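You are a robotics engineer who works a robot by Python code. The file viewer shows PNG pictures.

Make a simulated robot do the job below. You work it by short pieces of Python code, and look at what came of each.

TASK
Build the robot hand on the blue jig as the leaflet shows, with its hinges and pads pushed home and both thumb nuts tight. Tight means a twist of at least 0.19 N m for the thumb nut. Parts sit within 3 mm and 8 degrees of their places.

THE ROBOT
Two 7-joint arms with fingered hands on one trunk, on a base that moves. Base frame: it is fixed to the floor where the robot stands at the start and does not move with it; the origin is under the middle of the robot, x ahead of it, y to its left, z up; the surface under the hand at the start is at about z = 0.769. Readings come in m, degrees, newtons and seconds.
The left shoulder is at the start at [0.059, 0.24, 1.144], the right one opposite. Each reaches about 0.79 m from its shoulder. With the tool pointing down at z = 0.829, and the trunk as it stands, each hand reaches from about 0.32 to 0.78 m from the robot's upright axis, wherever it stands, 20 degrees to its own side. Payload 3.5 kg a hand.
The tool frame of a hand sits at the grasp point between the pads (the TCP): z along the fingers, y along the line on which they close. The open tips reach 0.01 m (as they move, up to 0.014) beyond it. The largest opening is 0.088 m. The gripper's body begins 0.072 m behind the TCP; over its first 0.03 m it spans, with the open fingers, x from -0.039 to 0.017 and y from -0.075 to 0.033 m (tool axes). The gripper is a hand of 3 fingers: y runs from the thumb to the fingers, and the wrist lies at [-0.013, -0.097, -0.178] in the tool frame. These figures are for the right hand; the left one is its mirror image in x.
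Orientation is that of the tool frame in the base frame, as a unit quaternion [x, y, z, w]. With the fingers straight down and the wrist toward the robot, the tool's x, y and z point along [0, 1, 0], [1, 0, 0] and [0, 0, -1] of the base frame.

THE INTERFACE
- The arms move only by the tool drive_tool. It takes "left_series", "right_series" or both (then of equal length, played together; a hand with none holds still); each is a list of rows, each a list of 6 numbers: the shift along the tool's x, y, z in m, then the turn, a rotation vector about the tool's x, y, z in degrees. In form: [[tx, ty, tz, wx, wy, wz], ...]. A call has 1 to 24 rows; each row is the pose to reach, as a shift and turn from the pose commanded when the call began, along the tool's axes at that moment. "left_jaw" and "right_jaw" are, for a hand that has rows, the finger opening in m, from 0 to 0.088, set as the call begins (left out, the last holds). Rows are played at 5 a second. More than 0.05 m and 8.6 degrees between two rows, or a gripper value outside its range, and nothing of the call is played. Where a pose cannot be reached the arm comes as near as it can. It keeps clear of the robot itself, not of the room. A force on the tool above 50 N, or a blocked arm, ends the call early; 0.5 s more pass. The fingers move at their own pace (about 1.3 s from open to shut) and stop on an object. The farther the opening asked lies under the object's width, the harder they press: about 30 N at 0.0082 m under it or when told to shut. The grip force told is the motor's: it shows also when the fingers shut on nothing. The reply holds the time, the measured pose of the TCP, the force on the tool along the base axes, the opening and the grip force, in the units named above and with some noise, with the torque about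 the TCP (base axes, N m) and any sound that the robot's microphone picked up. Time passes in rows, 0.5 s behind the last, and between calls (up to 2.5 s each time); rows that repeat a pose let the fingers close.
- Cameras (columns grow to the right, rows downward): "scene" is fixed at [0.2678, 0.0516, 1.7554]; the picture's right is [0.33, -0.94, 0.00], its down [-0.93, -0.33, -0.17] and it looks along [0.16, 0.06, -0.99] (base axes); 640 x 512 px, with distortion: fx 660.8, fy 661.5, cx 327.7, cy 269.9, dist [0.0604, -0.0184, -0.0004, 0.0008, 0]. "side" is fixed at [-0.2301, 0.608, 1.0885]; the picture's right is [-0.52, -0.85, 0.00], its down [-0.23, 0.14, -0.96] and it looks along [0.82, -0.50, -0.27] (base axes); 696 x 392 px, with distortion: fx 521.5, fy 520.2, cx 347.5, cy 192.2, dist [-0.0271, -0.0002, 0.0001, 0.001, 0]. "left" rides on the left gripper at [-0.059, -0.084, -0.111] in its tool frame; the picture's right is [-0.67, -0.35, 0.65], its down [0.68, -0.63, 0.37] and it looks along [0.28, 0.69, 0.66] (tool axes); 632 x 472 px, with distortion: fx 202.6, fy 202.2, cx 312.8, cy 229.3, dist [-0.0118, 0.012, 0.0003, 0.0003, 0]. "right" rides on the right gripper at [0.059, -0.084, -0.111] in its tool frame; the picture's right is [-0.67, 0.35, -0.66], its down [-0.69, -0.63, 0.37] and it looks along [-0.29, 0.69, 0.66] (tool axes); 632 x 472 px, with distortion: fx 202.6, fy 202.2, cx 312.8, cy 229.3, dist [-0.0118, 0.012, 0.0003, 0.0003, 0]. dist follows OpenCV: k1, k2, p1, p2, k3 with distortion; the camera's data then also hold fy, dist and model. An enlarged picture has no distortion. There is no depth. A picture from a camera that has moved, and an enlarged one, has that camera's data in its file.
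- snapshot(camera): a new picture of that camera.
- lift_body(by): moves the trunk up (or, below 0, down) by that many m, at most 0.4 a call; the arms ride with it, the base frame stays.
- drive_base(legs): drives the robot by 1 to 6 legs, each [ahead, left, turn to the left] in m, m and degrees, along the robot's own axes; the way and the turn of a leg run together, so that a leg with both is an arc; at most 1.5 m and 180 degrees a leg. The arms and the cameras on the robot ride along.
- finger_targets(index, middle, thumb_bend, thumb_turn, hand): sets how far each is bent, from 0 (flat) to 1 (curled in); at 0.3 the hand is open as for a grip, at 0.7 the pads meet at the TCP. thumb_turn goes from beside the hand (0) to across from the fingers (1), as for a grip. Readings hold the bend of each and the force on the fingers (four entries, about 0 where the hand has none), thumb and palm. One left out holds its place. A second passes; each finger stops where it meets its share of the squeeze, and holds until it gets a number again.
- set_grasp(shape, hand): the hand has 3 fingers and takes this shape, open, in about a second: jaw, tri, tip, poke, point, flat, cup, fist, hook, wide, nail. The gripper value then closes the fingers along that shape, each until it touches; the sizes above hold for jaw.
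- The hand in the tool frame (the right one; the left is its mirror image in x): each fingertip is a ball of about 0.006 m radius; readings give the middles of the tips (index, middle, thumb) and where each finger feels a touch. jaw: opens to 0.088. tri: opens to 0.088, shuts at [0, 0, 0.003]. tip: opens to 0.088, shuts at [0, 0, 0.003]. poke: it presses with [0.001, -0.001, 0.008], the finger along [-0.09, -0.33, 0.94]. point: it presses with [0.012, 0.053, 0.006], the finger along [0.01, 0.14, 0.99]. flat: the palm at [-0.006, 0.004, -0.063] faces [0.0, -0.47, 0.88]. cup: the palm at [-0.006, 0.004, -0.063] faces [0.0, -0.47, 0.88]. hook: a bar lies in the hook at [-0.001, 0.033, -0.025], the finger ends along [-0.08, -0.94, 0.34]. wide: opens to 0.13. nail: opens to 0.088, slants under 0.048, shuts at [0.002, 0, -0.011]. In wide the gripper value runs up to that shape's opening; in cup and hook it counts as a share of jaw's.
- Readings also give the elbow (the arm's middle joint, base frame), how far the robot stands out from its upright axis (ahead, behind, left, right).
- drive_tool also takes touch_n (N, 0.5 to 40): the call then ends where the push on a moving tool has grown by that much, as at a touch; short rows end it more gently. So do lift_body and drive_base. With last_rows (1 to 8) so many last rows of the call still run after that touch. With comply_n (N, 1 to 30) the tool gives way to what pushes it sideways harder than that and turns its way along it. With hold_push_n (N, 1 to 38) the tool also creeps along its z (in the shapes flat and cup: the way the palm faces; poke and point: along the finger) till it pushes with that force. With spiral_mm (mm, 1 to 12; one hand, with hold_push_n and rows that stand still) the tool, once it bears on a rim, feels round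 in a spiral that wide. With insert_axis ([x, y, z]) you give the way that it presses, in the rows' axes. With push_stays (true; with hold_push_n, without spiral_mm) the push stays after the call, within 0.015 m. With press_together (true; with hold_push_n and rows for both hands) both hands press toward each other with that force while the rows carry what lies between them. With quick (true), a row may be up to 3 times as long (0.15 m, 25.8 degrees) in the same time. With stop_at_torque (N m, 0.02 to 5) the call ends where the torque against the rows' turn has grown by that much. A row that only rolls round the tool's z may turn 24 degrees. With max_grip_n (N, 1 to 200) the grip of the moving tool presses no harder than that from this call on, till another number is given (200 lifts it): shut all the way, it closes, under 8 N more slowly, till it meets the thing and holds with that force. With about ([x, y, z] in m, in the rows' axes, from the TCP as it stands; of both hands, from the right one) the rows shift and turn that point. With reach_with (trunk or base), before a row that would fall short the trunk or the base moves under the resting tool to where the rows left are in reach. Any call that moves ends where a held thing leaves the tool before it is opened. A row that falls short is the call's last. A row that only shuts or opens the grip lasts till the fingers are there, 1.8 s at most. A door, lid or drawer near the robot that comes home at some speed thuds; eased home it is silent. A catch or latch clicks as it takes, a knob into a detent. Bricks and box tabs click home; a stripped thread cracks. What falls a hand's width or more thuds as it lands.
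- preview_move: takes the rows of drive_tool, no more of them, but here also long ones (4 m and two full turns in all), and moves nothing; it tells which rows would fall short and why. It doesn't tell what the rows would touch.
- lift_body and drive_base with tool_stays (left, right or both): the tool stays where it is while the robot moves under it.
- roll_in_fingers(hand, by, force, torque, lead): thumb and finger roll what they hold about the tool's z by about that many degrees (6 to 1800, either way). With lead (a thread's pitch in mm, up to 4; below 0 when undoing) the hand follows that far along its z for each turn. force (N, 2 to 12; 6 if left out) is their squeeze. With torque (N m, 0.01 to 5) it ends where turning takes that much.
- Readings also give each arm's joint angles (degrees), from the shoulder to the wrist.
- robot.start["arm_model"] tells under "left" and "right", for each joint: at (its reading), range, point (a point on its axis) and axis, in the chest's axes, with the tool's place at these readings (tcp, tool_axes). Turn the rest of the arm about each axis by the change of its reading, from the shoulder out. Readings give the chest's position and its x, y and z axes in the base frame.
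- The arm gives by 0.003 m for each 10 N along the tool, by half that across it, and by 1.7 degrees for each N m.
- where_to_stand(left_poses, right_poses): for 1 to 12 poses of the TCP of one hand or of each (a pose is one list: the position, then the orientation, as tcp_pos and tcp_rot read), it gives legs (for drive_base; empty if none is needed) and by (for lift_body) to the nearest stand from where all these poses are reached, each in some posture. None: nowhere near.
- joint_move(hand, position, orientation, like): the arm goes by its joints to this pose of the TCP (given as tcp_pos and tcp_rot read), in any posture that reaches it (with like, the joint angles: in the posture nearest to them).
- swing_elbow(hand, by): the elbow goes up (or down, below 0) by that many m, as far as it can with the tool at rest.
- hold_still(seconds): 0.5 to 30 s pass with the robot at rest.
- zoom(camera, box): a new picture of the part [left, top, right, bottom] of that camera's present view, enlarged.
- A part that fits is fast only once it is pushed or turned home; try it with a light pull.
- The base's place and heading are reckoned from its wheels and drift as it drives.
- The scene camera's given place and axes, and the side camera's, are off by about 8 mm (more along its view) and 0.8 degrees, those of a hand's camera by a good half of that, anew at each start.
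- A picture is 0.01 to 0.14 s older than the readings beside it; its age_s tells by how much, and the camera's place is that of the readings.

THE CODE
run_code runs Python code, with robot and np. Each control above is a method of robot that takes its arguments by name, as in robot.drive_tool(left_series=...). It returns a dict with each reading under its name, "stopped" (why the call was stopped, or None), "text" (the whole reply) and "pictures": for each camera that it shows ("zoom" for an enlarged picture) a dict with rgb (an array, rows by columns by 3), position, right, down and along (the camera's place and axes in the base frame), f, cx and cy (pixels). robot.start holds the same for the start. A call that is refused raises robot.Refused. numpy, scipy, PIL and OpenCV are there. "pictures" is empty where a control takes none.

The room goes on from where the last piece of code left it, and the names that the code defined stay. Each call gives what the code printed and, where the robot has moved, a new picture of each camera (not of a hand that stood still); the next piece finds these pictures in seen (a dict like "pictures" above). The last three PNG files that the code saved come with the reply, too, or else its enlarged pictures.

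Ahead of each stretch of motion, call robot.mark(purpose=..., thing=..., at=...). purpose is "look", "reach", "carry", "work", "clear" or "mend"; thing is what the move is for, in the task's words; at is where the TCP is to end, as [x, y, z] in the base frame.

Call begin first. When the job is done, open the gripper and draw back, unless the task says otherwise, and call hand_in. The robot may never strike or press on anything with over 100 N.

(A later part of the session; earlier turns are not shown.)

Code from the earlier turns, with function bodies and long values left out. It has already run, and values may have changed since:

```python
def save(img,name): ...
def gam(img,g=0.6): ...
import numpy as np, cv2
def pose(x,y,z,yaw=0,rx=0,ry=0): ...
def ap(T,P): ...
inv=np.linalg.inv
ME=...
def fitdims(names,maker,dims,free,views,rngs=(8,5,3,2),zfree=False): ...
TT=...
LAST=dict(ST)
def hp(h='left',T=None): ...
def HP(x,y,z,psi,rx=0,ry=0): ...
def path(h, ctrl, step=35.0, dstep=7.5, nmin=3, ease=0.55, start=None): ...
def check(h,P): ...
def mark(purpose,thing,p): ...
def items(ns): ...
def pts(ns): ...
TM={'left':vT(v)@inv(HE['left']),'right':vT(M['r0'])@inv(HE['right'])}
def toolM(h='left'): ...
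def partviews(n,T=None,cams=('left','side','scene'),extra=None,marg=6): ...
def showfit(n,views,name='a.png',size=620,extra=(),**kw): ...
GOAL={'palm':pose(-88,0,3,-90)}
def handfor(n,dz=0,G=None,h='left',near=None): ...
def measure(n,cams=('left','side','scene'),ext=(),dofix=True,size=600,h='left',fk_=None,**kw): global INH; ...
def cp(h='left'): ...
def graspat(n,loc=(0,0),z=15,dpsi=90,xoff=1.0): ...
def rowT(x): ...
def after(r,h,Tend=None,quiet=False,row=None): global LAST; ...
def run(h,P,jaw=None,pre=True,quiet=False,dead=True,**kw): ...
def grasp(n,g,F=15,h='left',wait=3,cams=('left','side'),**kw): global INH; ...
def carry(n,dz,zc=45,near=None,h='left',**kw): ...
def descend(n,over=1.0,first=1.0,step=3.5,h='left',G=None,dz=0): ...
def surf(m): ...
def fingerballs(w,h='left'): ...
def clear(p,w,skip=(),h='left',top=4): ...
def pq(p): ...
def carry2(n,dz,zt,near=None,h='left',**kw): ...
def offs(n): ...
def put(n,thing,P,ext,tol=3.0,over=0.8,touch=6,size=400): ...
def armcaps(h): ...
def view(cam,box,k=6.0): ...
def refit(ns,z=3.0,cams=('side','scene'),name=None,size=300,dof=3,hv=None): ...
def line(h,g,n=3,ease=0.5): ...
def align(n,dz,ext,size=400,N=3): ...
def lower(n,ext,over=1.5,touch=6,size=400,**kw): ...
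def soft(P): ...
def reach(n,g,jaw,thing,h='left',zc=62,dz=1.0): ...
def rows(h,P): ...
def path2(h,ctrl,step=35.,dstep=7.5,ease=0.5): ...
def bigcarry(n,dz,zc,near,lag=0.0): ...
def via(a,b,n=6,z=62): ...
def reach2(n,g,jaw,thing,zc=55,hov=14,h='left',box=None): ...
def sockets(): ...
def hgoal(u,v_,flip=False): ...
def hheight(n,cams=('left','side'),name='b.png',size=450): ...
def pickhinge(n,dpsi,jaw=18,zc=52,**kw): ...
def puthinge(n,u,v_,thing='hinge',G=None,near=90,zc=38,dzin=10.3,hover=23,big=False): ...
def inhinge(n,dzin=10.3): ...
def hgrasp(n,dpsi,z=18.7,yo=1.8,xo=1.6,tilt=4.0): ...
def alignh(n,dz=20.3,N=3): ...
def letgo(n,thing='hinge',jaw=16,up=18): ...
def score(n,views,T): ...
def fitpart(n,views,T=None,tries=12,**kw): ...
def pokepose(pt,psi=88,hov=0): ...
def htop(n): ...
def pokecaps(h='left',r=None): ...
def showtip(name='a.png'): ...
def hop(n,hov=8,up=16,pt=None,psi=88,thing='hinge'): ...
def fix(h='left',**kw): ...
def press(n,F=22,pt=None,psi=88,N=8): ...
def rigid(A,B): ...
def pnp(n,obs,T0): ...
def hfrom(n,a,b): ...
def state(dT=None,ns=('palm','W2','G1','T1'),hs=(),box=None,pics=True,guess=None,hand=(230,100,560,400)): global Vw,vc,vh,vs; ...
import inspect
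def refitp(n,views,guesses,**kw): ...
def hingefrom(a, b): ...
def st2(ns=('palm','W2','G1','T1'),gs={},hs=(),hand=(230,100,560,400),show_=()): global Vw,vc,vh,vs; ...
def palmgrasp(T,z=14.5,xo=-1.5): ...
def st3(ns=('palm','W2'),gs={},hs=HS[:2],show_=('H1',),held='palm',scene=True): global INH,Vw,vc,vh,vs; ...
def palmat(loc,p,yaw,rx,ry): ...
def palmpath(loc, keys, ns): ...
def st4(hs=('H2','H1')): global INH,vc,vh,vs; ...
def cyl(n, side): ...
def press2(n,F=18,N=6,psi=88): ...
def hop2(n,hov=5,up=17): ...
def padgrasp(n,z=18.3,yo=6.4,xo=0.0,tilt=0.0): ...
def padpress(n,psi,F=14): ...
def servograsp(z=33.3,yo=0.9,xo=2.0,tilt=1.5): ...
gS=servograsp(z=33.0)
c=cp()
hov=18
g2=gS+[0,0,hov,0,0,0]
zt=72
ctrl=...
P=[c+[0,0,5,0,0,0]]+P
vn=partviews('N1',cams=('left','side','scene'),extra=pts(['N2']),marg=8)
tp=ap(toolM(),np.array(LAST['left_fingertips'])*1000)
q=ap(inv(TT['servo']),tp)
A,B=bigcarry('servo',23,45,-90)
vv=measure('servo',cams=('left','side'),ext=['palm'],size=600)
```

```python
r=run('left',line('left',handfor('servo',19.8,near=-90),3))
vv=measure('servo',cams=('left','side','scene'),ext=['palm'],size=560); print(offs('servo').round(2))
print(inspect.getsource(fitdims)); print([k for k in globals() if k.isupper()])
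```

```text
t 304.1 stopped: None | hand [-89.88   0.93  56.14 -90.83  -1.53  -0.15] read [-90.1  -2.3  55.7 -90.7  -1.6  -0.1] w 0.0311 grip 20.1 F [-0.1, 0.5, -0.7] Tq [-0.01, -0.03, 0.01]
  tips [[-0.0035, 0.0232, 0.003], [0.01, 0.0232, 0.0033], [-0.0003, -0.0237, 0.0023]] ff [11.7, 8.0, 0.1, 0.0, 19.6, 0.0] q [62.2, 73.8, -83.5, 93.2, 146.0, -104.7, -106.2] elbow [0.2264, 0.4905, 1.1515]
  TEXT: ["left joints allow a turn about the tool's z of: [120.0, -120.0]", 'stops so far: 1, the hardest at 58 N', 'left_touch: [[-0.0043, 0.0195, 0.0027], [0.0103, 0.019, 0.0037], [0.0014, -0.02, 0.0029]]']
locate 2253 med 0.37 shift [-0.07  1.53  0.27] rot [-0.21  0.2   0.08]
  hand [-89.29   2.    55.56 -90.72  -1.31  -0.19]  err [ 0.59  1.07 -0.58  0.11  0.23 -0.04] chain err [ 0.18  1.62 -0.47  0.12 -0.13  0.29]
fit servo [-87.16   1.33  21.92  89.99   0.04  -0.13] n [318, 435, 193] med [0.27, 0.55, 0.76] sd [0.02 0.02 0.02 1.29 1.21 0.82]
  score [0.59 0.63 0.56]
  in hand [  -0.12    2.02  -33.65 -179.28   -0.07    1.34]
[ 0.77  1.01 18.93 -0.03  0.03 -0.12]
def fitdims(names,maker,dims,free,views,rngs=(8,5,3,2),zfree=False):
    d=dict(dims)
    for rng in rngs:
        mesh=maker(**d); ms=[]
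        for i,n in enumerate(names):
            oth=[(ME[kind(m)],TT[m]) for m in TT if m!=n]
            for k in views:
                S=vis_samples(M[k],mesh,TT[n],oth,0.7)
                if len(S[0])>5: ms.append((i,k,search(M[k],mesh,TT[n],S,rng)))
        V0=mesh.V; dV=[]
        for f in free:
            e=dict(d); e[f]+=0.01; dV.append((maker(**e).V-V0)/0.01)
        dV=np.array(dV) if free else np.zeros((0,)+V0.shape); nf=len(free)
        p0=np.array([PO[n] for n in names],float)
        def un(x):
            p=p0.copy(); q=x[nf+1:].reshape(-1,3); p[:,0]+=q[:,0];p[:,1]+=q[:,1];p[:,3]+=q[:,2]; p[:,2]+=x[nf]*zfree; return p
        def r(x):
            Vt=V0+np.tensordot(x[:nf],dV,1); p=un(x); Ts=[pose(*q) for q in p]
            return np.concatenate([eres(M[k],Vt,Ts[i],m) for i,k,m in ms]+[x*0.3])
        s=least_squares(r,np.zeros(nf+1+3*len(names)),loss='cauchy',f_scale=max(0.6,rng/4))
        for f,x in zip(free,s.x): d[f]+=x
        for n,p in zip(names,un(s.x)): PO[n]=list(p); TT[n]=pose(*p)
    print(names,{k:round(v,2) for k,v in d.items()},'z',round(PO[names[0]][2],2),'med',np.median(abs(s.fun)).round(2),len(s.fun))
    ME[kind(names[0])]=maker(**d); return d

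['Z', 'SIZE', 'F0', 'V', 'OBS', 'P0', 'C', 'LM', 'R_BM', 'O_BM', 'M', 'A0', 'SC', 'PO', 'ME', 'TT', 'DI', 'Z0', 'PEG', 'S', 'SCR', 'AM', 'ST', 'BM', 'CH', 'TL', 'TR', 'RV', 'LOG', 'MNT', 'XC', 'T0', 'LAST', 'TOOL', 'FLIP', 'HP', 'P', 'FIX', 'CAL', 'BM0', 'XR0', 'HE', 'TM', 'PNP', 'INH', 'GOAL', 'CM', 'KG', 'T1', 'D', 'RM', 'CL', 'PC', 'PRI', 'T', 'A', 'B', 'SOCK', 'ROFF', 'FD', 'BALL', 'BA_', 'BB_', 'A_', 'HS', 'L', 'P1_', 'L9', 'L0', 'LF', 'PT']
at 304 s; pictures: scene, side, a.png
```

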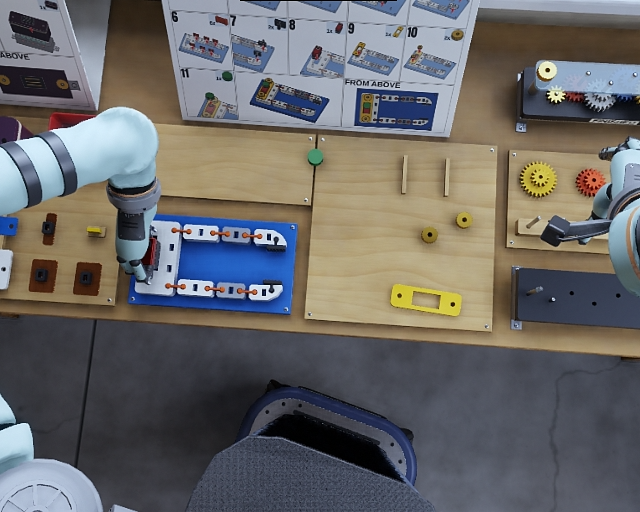

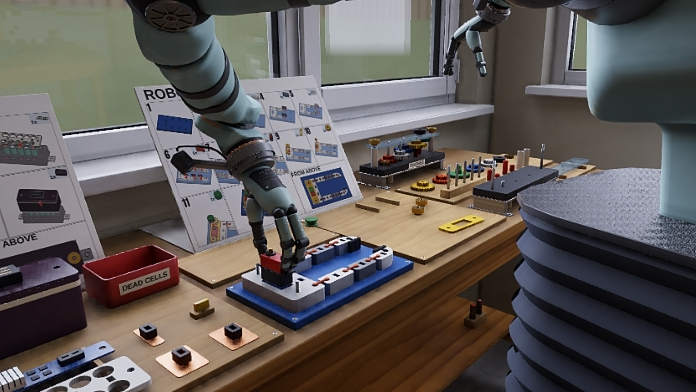

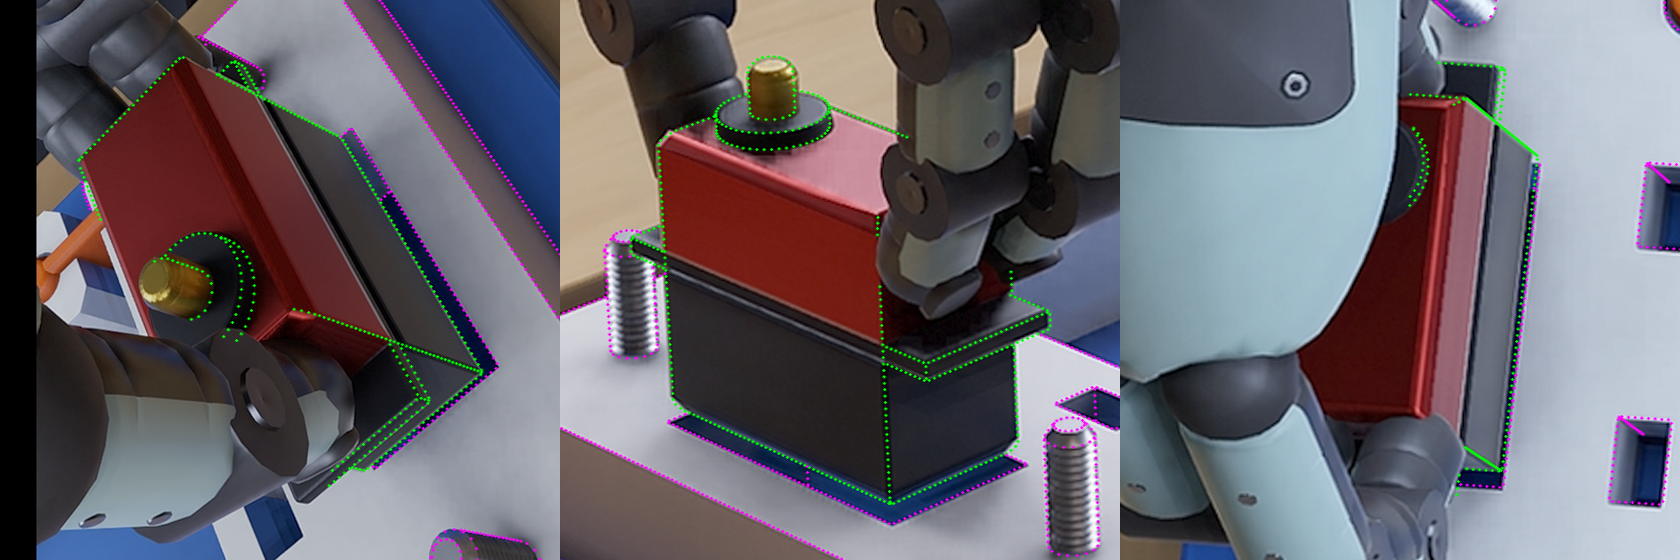

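```python
c=cp(); t=handfor('servo',0,near=-90); print(c.round(2),t.round(2))
P=[np.r_[t[:2],z,t[3:]] for z in [c[2]+0.1,c[2]-0.8,c[2]-2.2,c[2]-4.2,c[2]-7,c[2]-10,c[2]-13,c[2]-15.8,t[2]+1.2,t[2]-0.4,t[2]-1.6]]
r=run('left',P,touch_n=6)
vv=measure('servo',cams=('left','side','scene'),ext=['palm'],size=560); print(offs('servo').round(2))
```

```text
[-89.47   1.68  55.73 -90.76  -1.37  -0.18] [-89.99   1.01  36.64 -90.69  -1.33  -0.07]
t 306.8 stopped: None | hand [-89.99   1.01  35.04 -90.69  -1.33  -0.07] read [-90.3  -3.7  36.9 -90.7  -1.6  -0.1] w 0.0311 grip 20.2 F [1.2, 0.4, 0.7] Tq [0.02, 0.01, -0.01]
  tips [[-0.0035, 0.0232, 0.003], [0.01, 0.0232, 0.0033], [0.0008, -0.0242, 0.0016]] ff [11.8, 7.8, 0.0, 0.0, 20.3, 0.0] q [60.1, 71.9, -83.2, 91.1, 143.8, -103.1, -107.9] elbow [0.2272, 0.4856, 1.1399]
  TEXT: ["left joints allow a turn about the tool's z of: [120.0, -120.0]", 'stops so far: 1, the hardest at 58 N', 'left_touch: [[-0.0043, 0.0195, 0.0033], [0.0103, 0.0195, 0.0028], [0.0013, -0.0214, 0.0029]]']
locate 1767 med 0.4 shift [-0.61  1.31  0.22] rot [-0.02 -0.02  0.15]
  hand [-90.16   0.45  36.29 -90.76  -1.59  -0.18]  err [-0.17 -0.56  1.25 -0.06 -0.26 -0.11] chain err [-0.2   0.49  1.15 -0.23 -0.2   0.18]
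fit servo [-88.06  -0.32   3.    89.94  -0.4   -0.02] n [204, 258, 94] med [0.48, 0.52, 0.53] sd [0.03 0.03 0.04 3.2  1.96 1.14]
  score [0.48 0.6  0.63]
  in hand [  -0.18    1.99  -33.3  -179.31   -0.18    1.19]
[-0.13 -0.65  0.01 -0.09 -0.41 -0.  ]
at 307 s; pictures: scene, left, side, a.png
```

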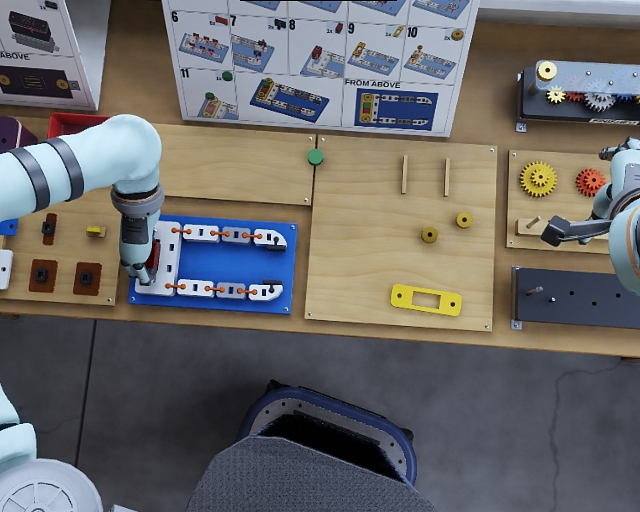

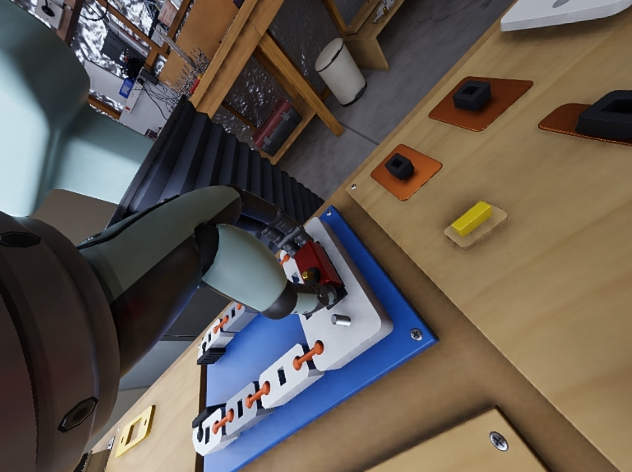

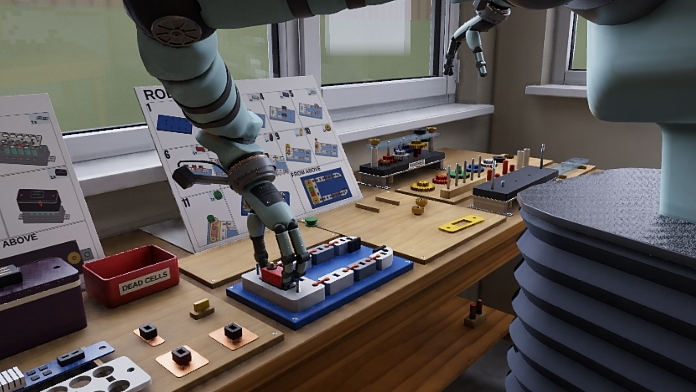

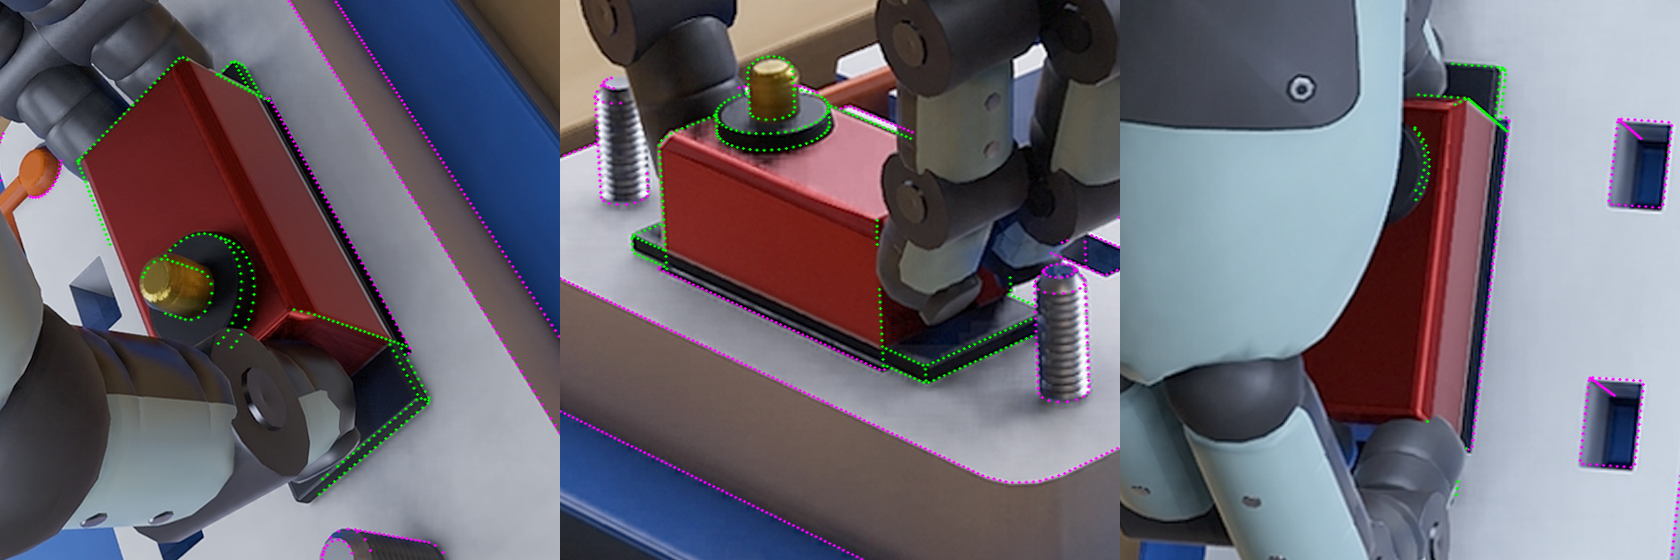

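```python
TT['servo']=pose(-88.0,-0.1,3,90)
vv=partviews('plate',cams=('side','scene'),marg=6); TT['plate']=fitpart('plate',vv,rngs=(5,3,2),dof=4); showfit('plate',vv,'a.png',750,marg=1.1)
print(ME['plate'].V.min(0),ME['plate'].V.max(0))
GOAL['plate']=TT['palm']@pose(0,0,20.3,0)
def plategrasp(z=9.0,yo=0.5,xo=1.2,tilt=1.3):
    g=graspat('plate',loc=(0,yo),z=z,dpsi=90,xoff=xo); Y=HP(*g)[:3,1]; g[4:]=tilt*np.array([Y[1],-Y[0]]); return g
gL=plategrasp(); print(gL.round(1),clear(gL,45))
c=cp(); hov=13; g2=gL+[0,0,hov,0,0,0]; zt=70
ctrl=[np.r_[c[:2],c[2]+22,c[3:]],np.r_[c[:2],zt,c[3]+3,c[4:]],np.r_[c[:2]*0.8+gL[:2]*0.2,zt+4,c[3]*0.8+gL[3]*0.2,c[4:]*0.5],np.r_[gL[:2]*0.95+c[:2]*0.05,zt-8,gL[3]*0.95+c[3]*0.05,gL[4:]],np.r_[gL[:2],g2[2]+16,gL[3:]],np.r_[gL[:2],g2[2]+7,gL[3:]],g2]
A,B=path2('left',ctrl,dstep=8.0); print(len(A),len(B)); print(np.round(A,1)); print(np.round(B,1)[[0,5,10,15,18,20,22,23]])
print([clear(p,44)[:1] for p in A+B[:8]])
INH=inv(HP(*gL))@TT['plate']; gg=handfor('plate',0,near=0); print(gg.round(1),clear(gg,40,skip=('plate',)))
print(check('left',A+B[::3]+[B[-1],gL]+via(gL,gg,5,z=70)))
```

```text
fit plate [323.28 -34.55  -0.12  -5.25   0.     0.  ] n [901, 795] med [0.19, 0.2] sd [0.02 0.02 0.02 0.48]
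  score [0.86 0.73]
[-52.   -16.95   0.  ] [52.   16.95  5.  ]
[324.5 -34.2   9.   84.8   1.3  -0.1] [(4.9, 'plate'), (40.0, 'N1')]
3 24
[[-90.1   0.6  51.4 -90.5  -1.5  -0.1]
 [-86.8   0.3  67.  -87.2  -1.5  -0.1]
 [-78.8  -0.3  69.2 -83.7  -1.4  -0.1]]
[[-67.   -1.3  70.7 -78.9  -1.3  -0.1]
 [ 31.6  -9.6  71.8 -38.9  -0.5  -0.1]
 [126.8 -17.6  68.8   1.1   0.1  -0.1]
 [221.3 -25.5  64.3  41.1   0.7  -0.1]
 [278.  -30.3  59.3  65.1   1.1  -0.1]
 [315.8 -33.4  48.   81.1   1.3  -0.1]
 [324.5 -34.2  25.5  84.8   1.3  -0.1]
 [324.5 -34.2  22.   84.8   1.3  -0.1]]
[[(6.9, 'servo')], [(16.3, 'servo')], [(18.0, 'servo')], [(21.8, 'servo')], [(31.3, 'servo')], [(42.3, 'W1')], [(41.2, 'H3')], [(40.8, 'H3')], [(40.3, 'H5')], [(39.5, 'P2')], [(38.3, 'P2')]]
[-87.4  -0.9  32.4   0.    0.   -1.3] [(2.4, 'palm'), (9.4, 'servo'), (9.9, 'peg0'), (10.7, 'peg1')]
every row is in reach
at 307 s; pictures: scene, side, a.png
```

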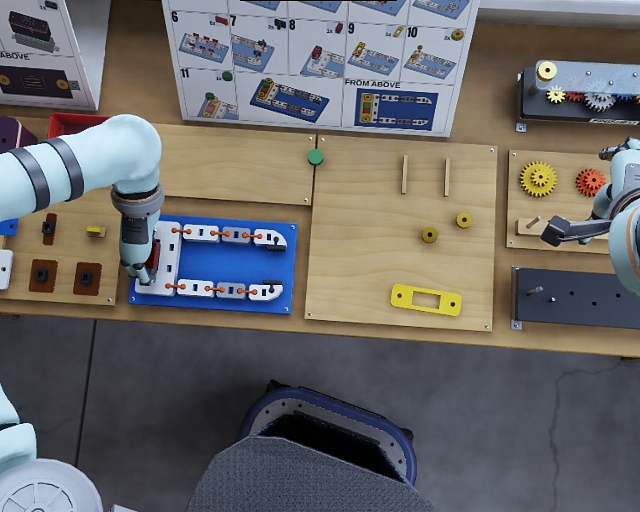

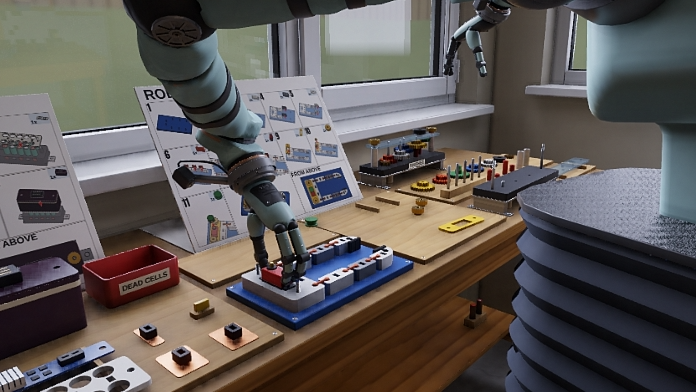

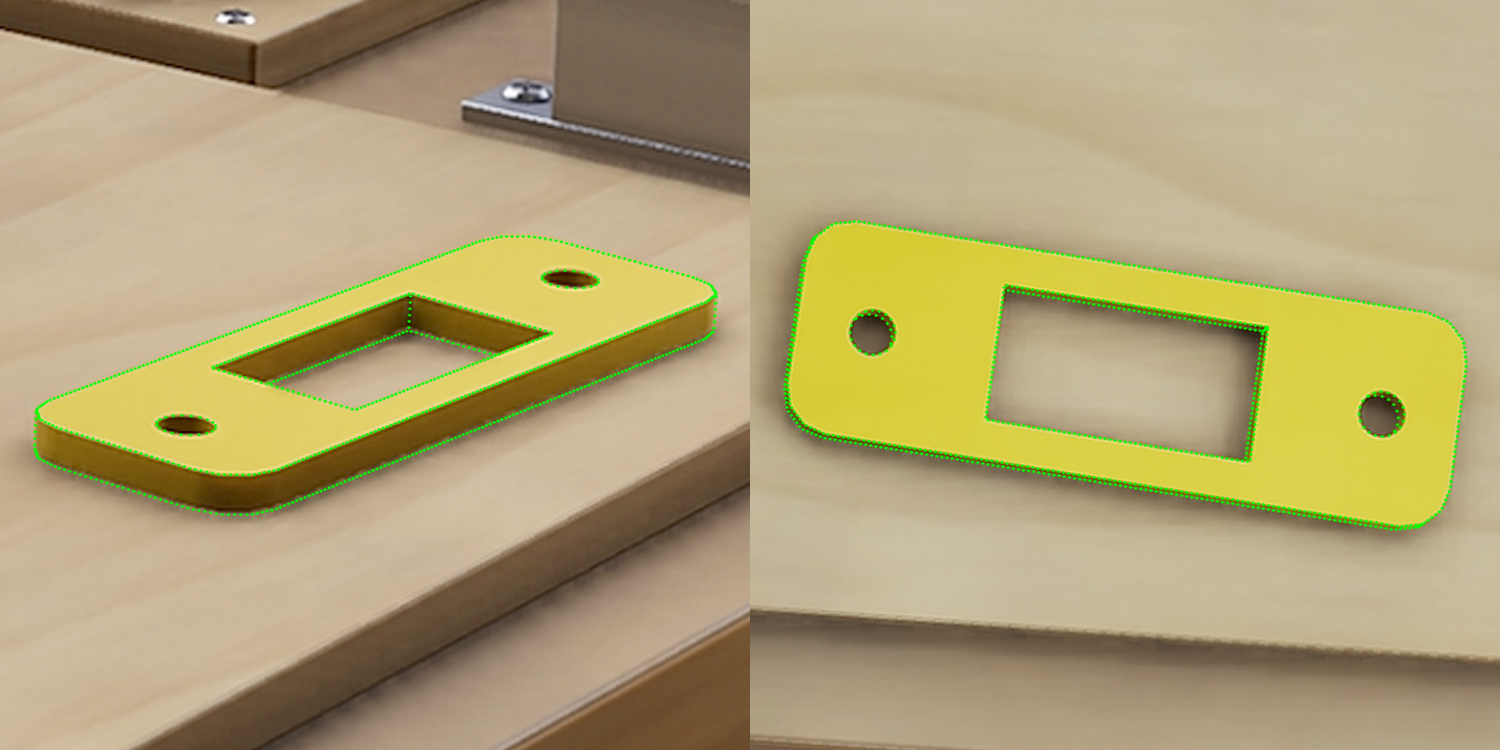

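```python
TT['plate']=pose(323.28,-34.55,0,-5.25)
mark('clear','servo',A[-1])
r=run('left',[c,c,c+[0,0,4,0,0,0]]+A,jaw=43)
mark('reach','plate',gL)
r=run('left',B,jaw=47); fix()
vv=partviews('plate',cams=('left','side'),marg=8); showfit('plate',vv,'a.png',600,marg=1.15)
vs_=partviews('servo',cams=('side','scene'),extra=pts(['palm'])); TT['palm']=fitpart('palm',vs_,dof=3,rngs=(5,3,2)); TT['servo']=fitpart('servo',vs_,dof=4,rngs=(5,3,2)); showfit('servo',vs_,'b.png',500,marg=1.9,extra=items(['palm']))
```

```text
t 309.0 stopped: None | hand [-78.79  -0.34  69.17 -83.7   -1.41  -0.14] read [-77.8  -1.9  71.2 -83.8  -1.3  -0.2] w 0.0434 grip 0.1 F [-0.8, 0.0, -0.6] Tq [0.03, 0.03, -0.01]
  tips [[-0.0049, 0.028, 0.0028], [0.0104, 0.0278, 0.003], [0.0002, -0.0293, 0.0035]] ff [0.0, 0.0, 0.0, 0.0, 0.0, 0.0] q [62.9, 75.5, -82.4, 95.1, 148.5, -102.5, -101.1] elbow [0.2219, 0.4921, 1.1592]
  TEXT: ["left joints allow a turn about the tool's z of: [130.0, -110.0]", 'stops so far: 1, the hardest at 58 N']
t 315.0 stopped: None | hand [324.52 -34.16  22.    84.75   1.29  -0.12] read [323.6 -36.8  23.   84.9   1.2   0. ] w 0.0466 grip 0.1 F [0.4, -0.4, -0.4] Tq [0.0, 0.02, 0.01]
  tips [[-0.0048, 0.0294, 0.0028], [0.009, 0.0299, 0.0023], [0.0008, -0.0307, 0.0033]] ff [0.1, 0.0, 0.0, 0.0, 0.0, 0.0] q [54.7, 11.3, -72.5, 93.3, 50.6, -119.1, 135.3] elbow [0.2855, 0.2317, 0.979]
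  TEXT: ["left joints allow a turn about the tool's z of: [90.0, -40.0]", 'stops so far: 1, the hardest at 58 N']
locate 1205 med 0.48 shift [ 0.89 -0.65 -1.  ] rot [ 0.03 -0.19  0.02]
  hand [325.01 -35.41  22.12  84.96   1.39   0.12]  err [ 0.49 -1.25  0.12  0.21  0.09  0.24] chain err [ 0.49 -1.25  0.12  0.09  0.23  0.21]
fit palm [-87.99   0.04   2.99 -90.08   0.01  -0.01] n [1032, 864] med [0.27, 0.16] sd [0.02 0.01 0.39]
  score [0.88 0.9 ]
fit servo [-88.28  -0.13   3.22  89.72   0.     0.  ] n [314, 422] med [0.46, 0.64] sd [0.03 0.02 0.03 1.43]
  score [0.61 0.67]
at 315 s; pictures: scene, left, side, a.png, b.png
```

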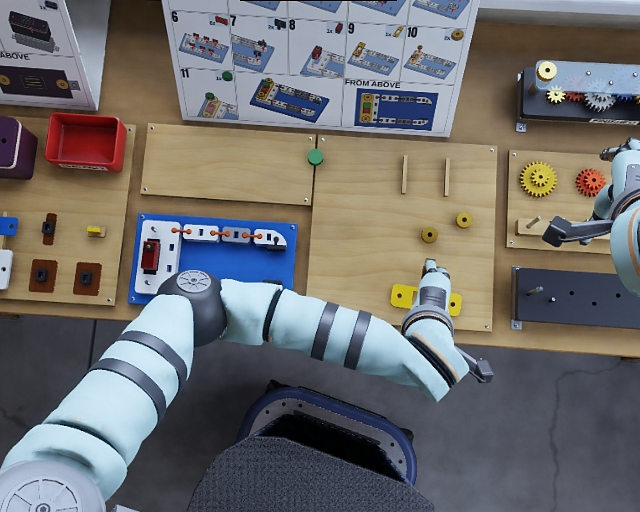

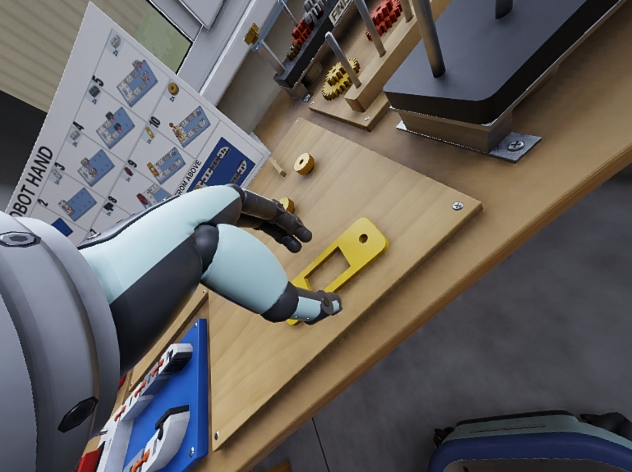

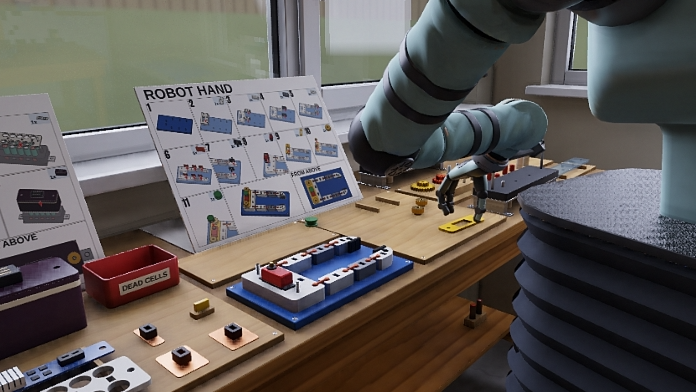

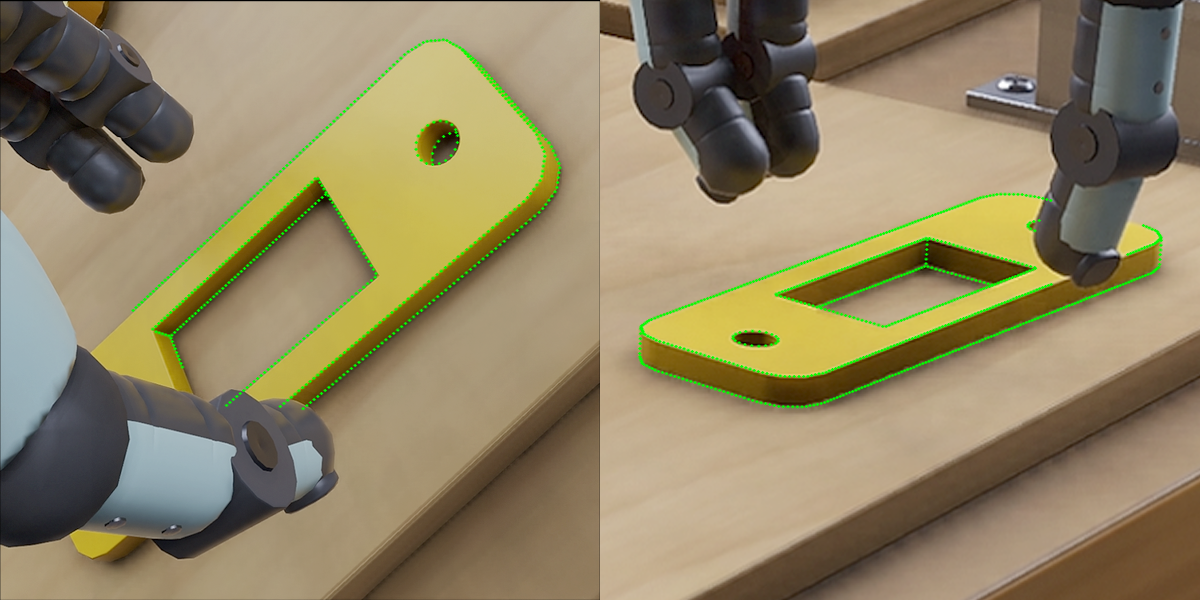

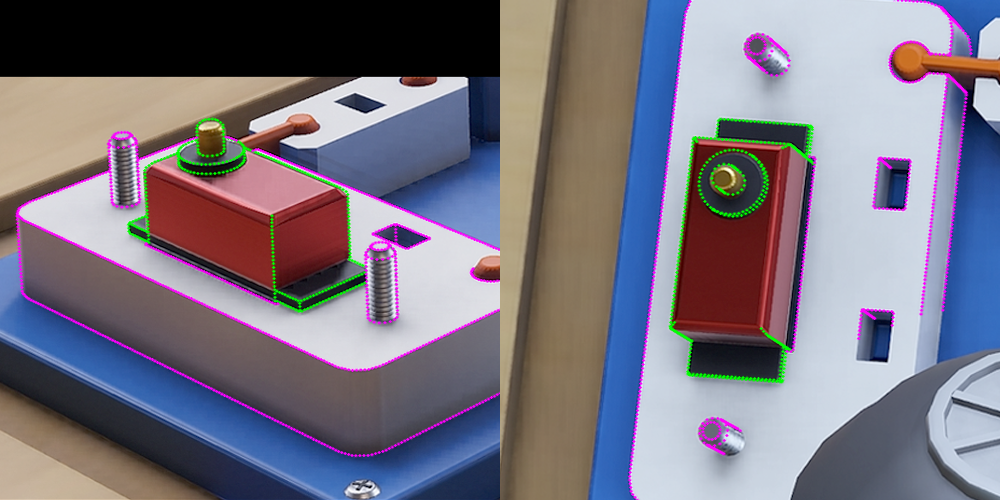

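```python
gL=plategrasp(z=9.0,yo=0.7,xo=1.2,tilt=1.0)
P=[np.r_[gL[:2],z,gL[3:]] for z in (19.5,15.5,12.5,10.8,9.6,8.6,7.8,7.0)]
r=run('left',P,touch_n=3); fix()
tp=ap(toolM(),np.array(LAST['left_fingertips'])*1000); print(ap(inv(TT['plate']),tp).round(1))
vv=partviews('plate',cams=('left','side'),marg=8); showfit('plate',vv,'a.png',650,marg=0.9)
```

```text
t 317.1 stopped: stopped in row 8 (left hand): the force on the tool changed by as much as was asked; the commanded pose now lies on the row's line, as far along as the tool got | hand [324.78 -34.41   9.72  84.96   0.76  -0.18] read [323.4 -35.8  10.6  84.9   0.6  -0.3] w 0.0471 grip 0.0 F [0.8, 0.0, 0.9] Tq [-0.01, 0.04, 0.01]
  tips [[-0.0048, 0.0294, 0.0028], [0.009, 0.0299, 0.0023], [0.0, -0.0302, 0.0027]] ff [0.1, 0.1, 0.0, 0.0, 1.0, 0.0] q [54.3, 11.4, -73.5, 91.4, 48.6, -115.2, 134.0] elbow [0.2833, 0.2341, 0.9778]
  TEXT: ["left joints allow a turn about the tool's z of: [90.0, -40.0]", 'stops so far: 1, the hardest at 58 N', "stopped in row 8 (left hand): the force on the tool changed by as much as was asked; the commanded pose now lies on the row's line, as far along as the tool got", 'left_touch: [-, -, [-0.0029, -0.034, 0.0104]]']
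locate 909 med 0.37 shift [1.01 0.27 1.25] rot [-0.25  0.32 -0.2 ]
  hand [325.13 -34.64  10.45  85.07   0.32  -0.53]  err [ 0.35 -0.23  0.74  0.11 -0.44 -0.36] chain err [ 0.35 -0.23  0.74 -0.44 -0.36  0.11]
[[  6.5  29.5   7.9]
 [ -7.3  29.9   8.3]
 [  2.  -30.1   7.6]]
at 317 s; pictures: scene, left, side, a.png
```

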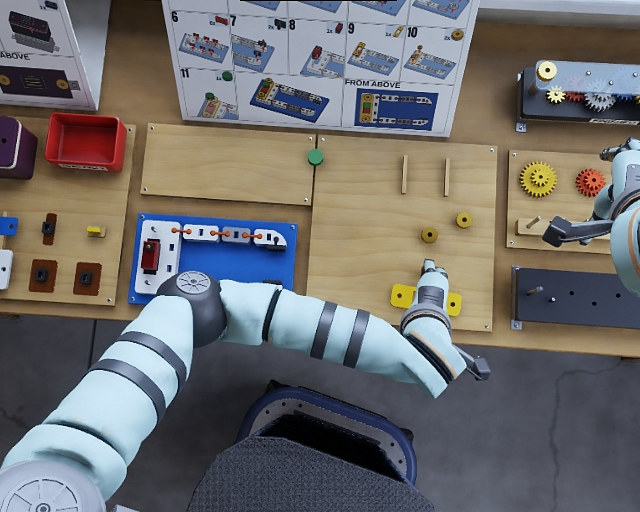

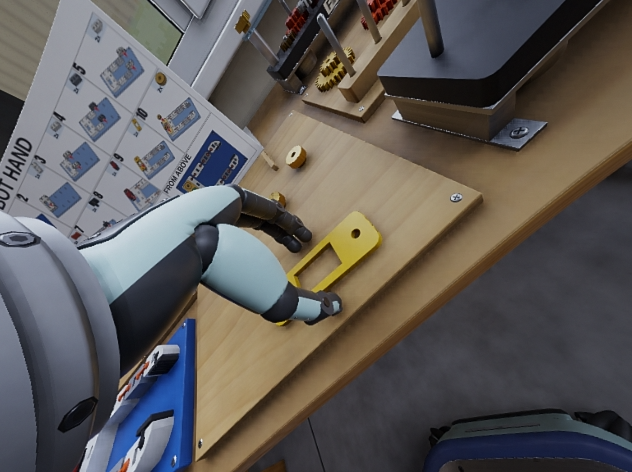

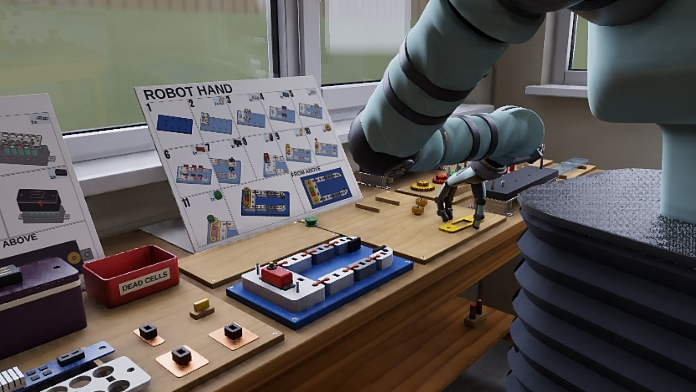

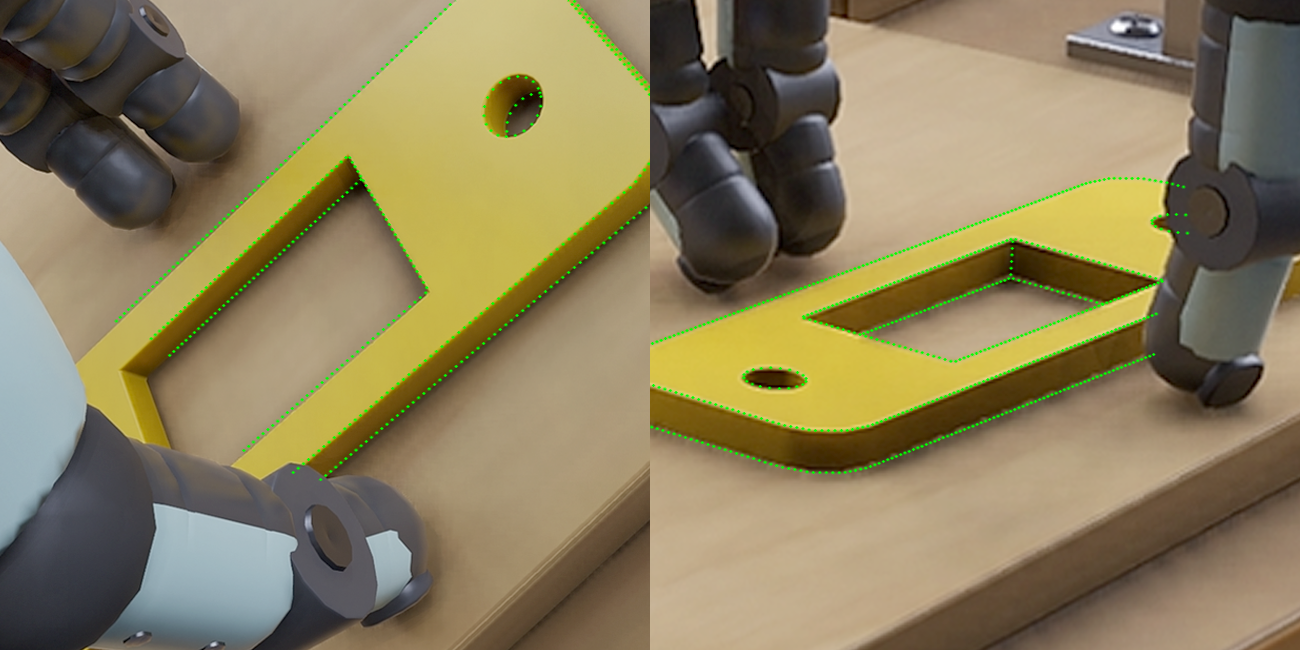

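```python
c=cp(); mark('reach','plate',gL)
g=plategrasp(z=16.0,yo=0.3,xo=0,tilt=0)
r=run('left',line('left',g,2),quiet=True)
r=robot.set_grasp(shape='nail',hand='left'); after(r,'left',TM['left'].copy(),row=[0]*6)
r=run('left',[g,g,g,g],jaw=44); fix()
tp=ap(toolM(),np.array(LAST['left_fingertips'])*1000); print(ap(inv(TT['plate']),tp).round(1), LAST['left_bend'])
vv=partviews('plate',cams=('left','side'),marg=20); showfit('plate',vv,'a.png',700,marg=1.15)
```

```text
t 318.7 stopped: None | hand [323.31 -34.25  16.    84.75   0.     0.  ] read [322.1 -35.9  15.1  84.6   0.5   0.3] w 0.082 grip 0.2 F [0.0, -0.1, 0.2] Tq [-0.03, -0.02, -0.01]
  tips [[-0.0002, 0.0484, 0.0022], [0.0072, -0.0029, -0.0382], [-0.0003, -0.0503, 0.0014]] ff [0.0, 0.0, 0.0, 0.0, 0.0, 0.0] q [54.3, 11.5, -72.9, 92.3, 49.7, -116.8, 133.7] elbow [0.2816, 0.2352, 0.9776]
  TEXT: ['stops so far: 1, the hardest at 58 N']
t 320.9 stopped: None | hand [323.31 -34.25  16.    84.75   0.     0.  ] read [322.1 -35.9  15.   84.6   0.5   0.3] w 0.043 grip 0.0 F [0.2, 0.6, 0.7] Tq [-0.02, 0.02, 0.0]
  tips [[0.0004, 0.0278, -0.0101], [0.0085, -0.0029, -0.039], [0.0004, -0.0287, -0.0109]] ff [0.0, 0.1, 0.0, 0.0, 0.0, 0.0] q [54.4, 11.5, -72.9, 92.3, 49.7, -116.8, 133.7] elbow [0.2816, 0.2352, 0.9776]
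  TEXT: ["left joints allow a turn about the tool's z of: [80.0, -40.0]", 'stops so far: 1, the hardest at 58 N', 'left_mean force: [0.18, 0.13, 0.23]']
locate 1123 med 0.41 shift [ 0.45 -0.09  1.31] rot [-0.15  0.38 -0.21]
  hand [323.8  -35.3   15.51  84.59   0.25   0.01]  err [ 0.49 -1.04 -0.49 -0.16  0.25  0.01] chain err [ 0.58 -1.1  -0.3   0.14 -0.08 -0.13]
[[  0.3  27.1  25.7]
 [ -7.9  -3.7  54.5]
 [  0.1 -29.4  26.3]] [0.57, 0.93, 0.38, 1.0]
at 321 s; pictures: scene, left, side, a.png
```

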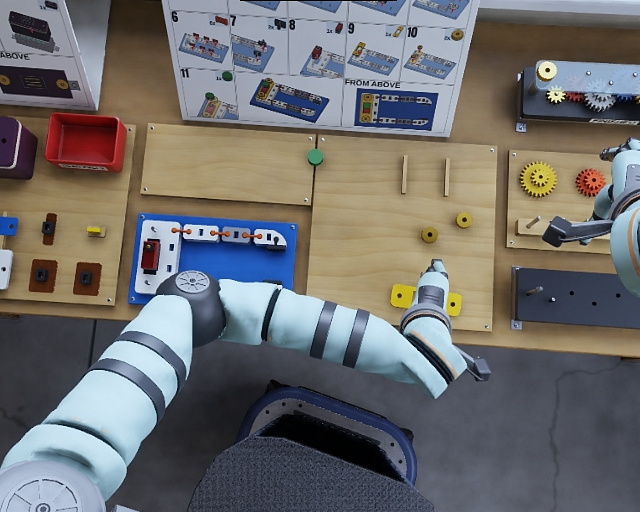

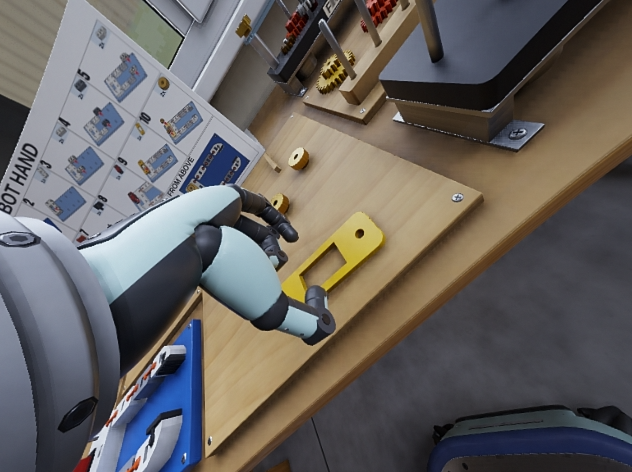

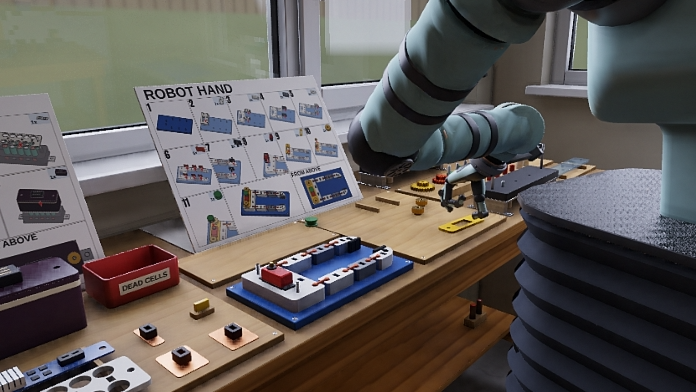

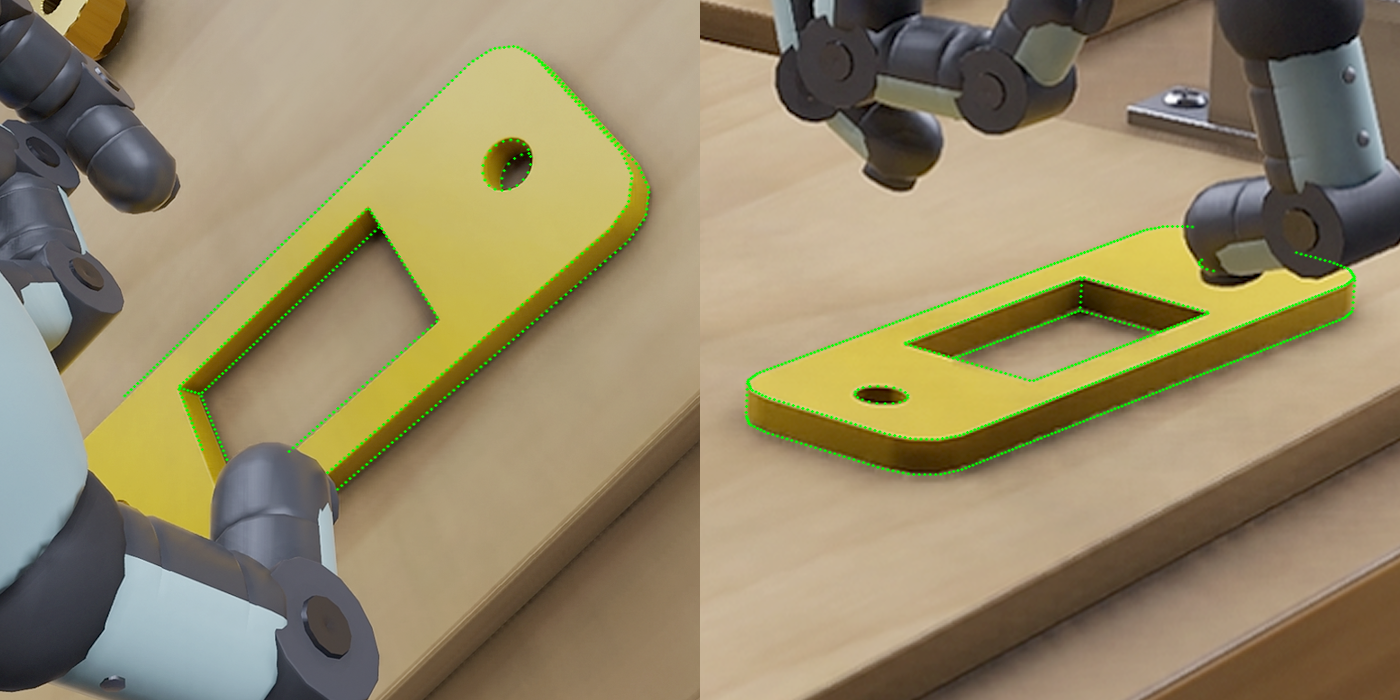

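```python
g=plategrasp(z=0,yo=0.6,xo=0.3,tilt=0.5)
r=run('left',[np.r_[g[:2],z,g[3:]] for z in (12,6,1.5,-0.5,-1.8,-2.8,-3.8,-4.8,-5.8,-6.8)],touch_n=2.5); fix()
tp=ap(toolM(),np.array(LAST['left_fingertips'])*1000); print(ap(inv(TT['plate']),tp).round(1), LAST['left_bend'])
vv=partviews('plate',cams=('left','side'),marg=20); showfit('plate',vv,'a.png',700,marg=1.0)
```

```text
t 323.2 stopped: stopped in row 9 (left hand): the force on the tool changed by as much as was asked; the commanded pose now lies on the row's line, as far along as the tool got | hand [325.08 -33.37  -4.09  84.5    0.66   0.02] read [323.4 -34.   -4.6  84.5   0.9   0.3] w 0.0432 grip 0.0 F [0.9, -0.2, 2.1] Tq [-0.04, 0.05, -0.01]
  tips [[0.0004, 0.0278, -0.0101], [0.0085, -0.0029, -0.039], [0.0004, -0.0287, -0.0109]] ff [0.1, 0.0, 0.1, 0.1, 1.5, 0.0] q [53.9, 11.0, -74.8, 89.2, 46.4, -112.5, 132.6] elbow [0.2802, 0.2313, 0.9762]
  TEXT: ["left joints allow a turn about the tool's z of: [90.0, -40.0]", 'stops so far: 1, the hardest at 58 N', "stopped in row 9 (left hand): the force on the tool changed by as much as was asked; the commanded pose now lies on the row's line, as far along as the tool got", 'left_touch: [-, -, [0.003, -0.0253, -0.0044]]']
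locate 919 med 0.44 shift [-0.18  0.02  1.92] rot [-0.21  0.24 -0.19]
  hand [324.12 -32.83  -3.29  84.59   0.7    0.15]  err [-0.96  0.55  0.79  0.09  0.03  0.13] chain err [-0.96  0.55  0.79  0.03  0.13  0.09]
[[  0.4  29.5   7.1]
 [ -7.7  -1.5  35.7]
 [  0.2 -27.    7.3]] [0.57, 0.93, 0.38, 1.0]
at 323 s; pictures: scene, left, side, a.png
```

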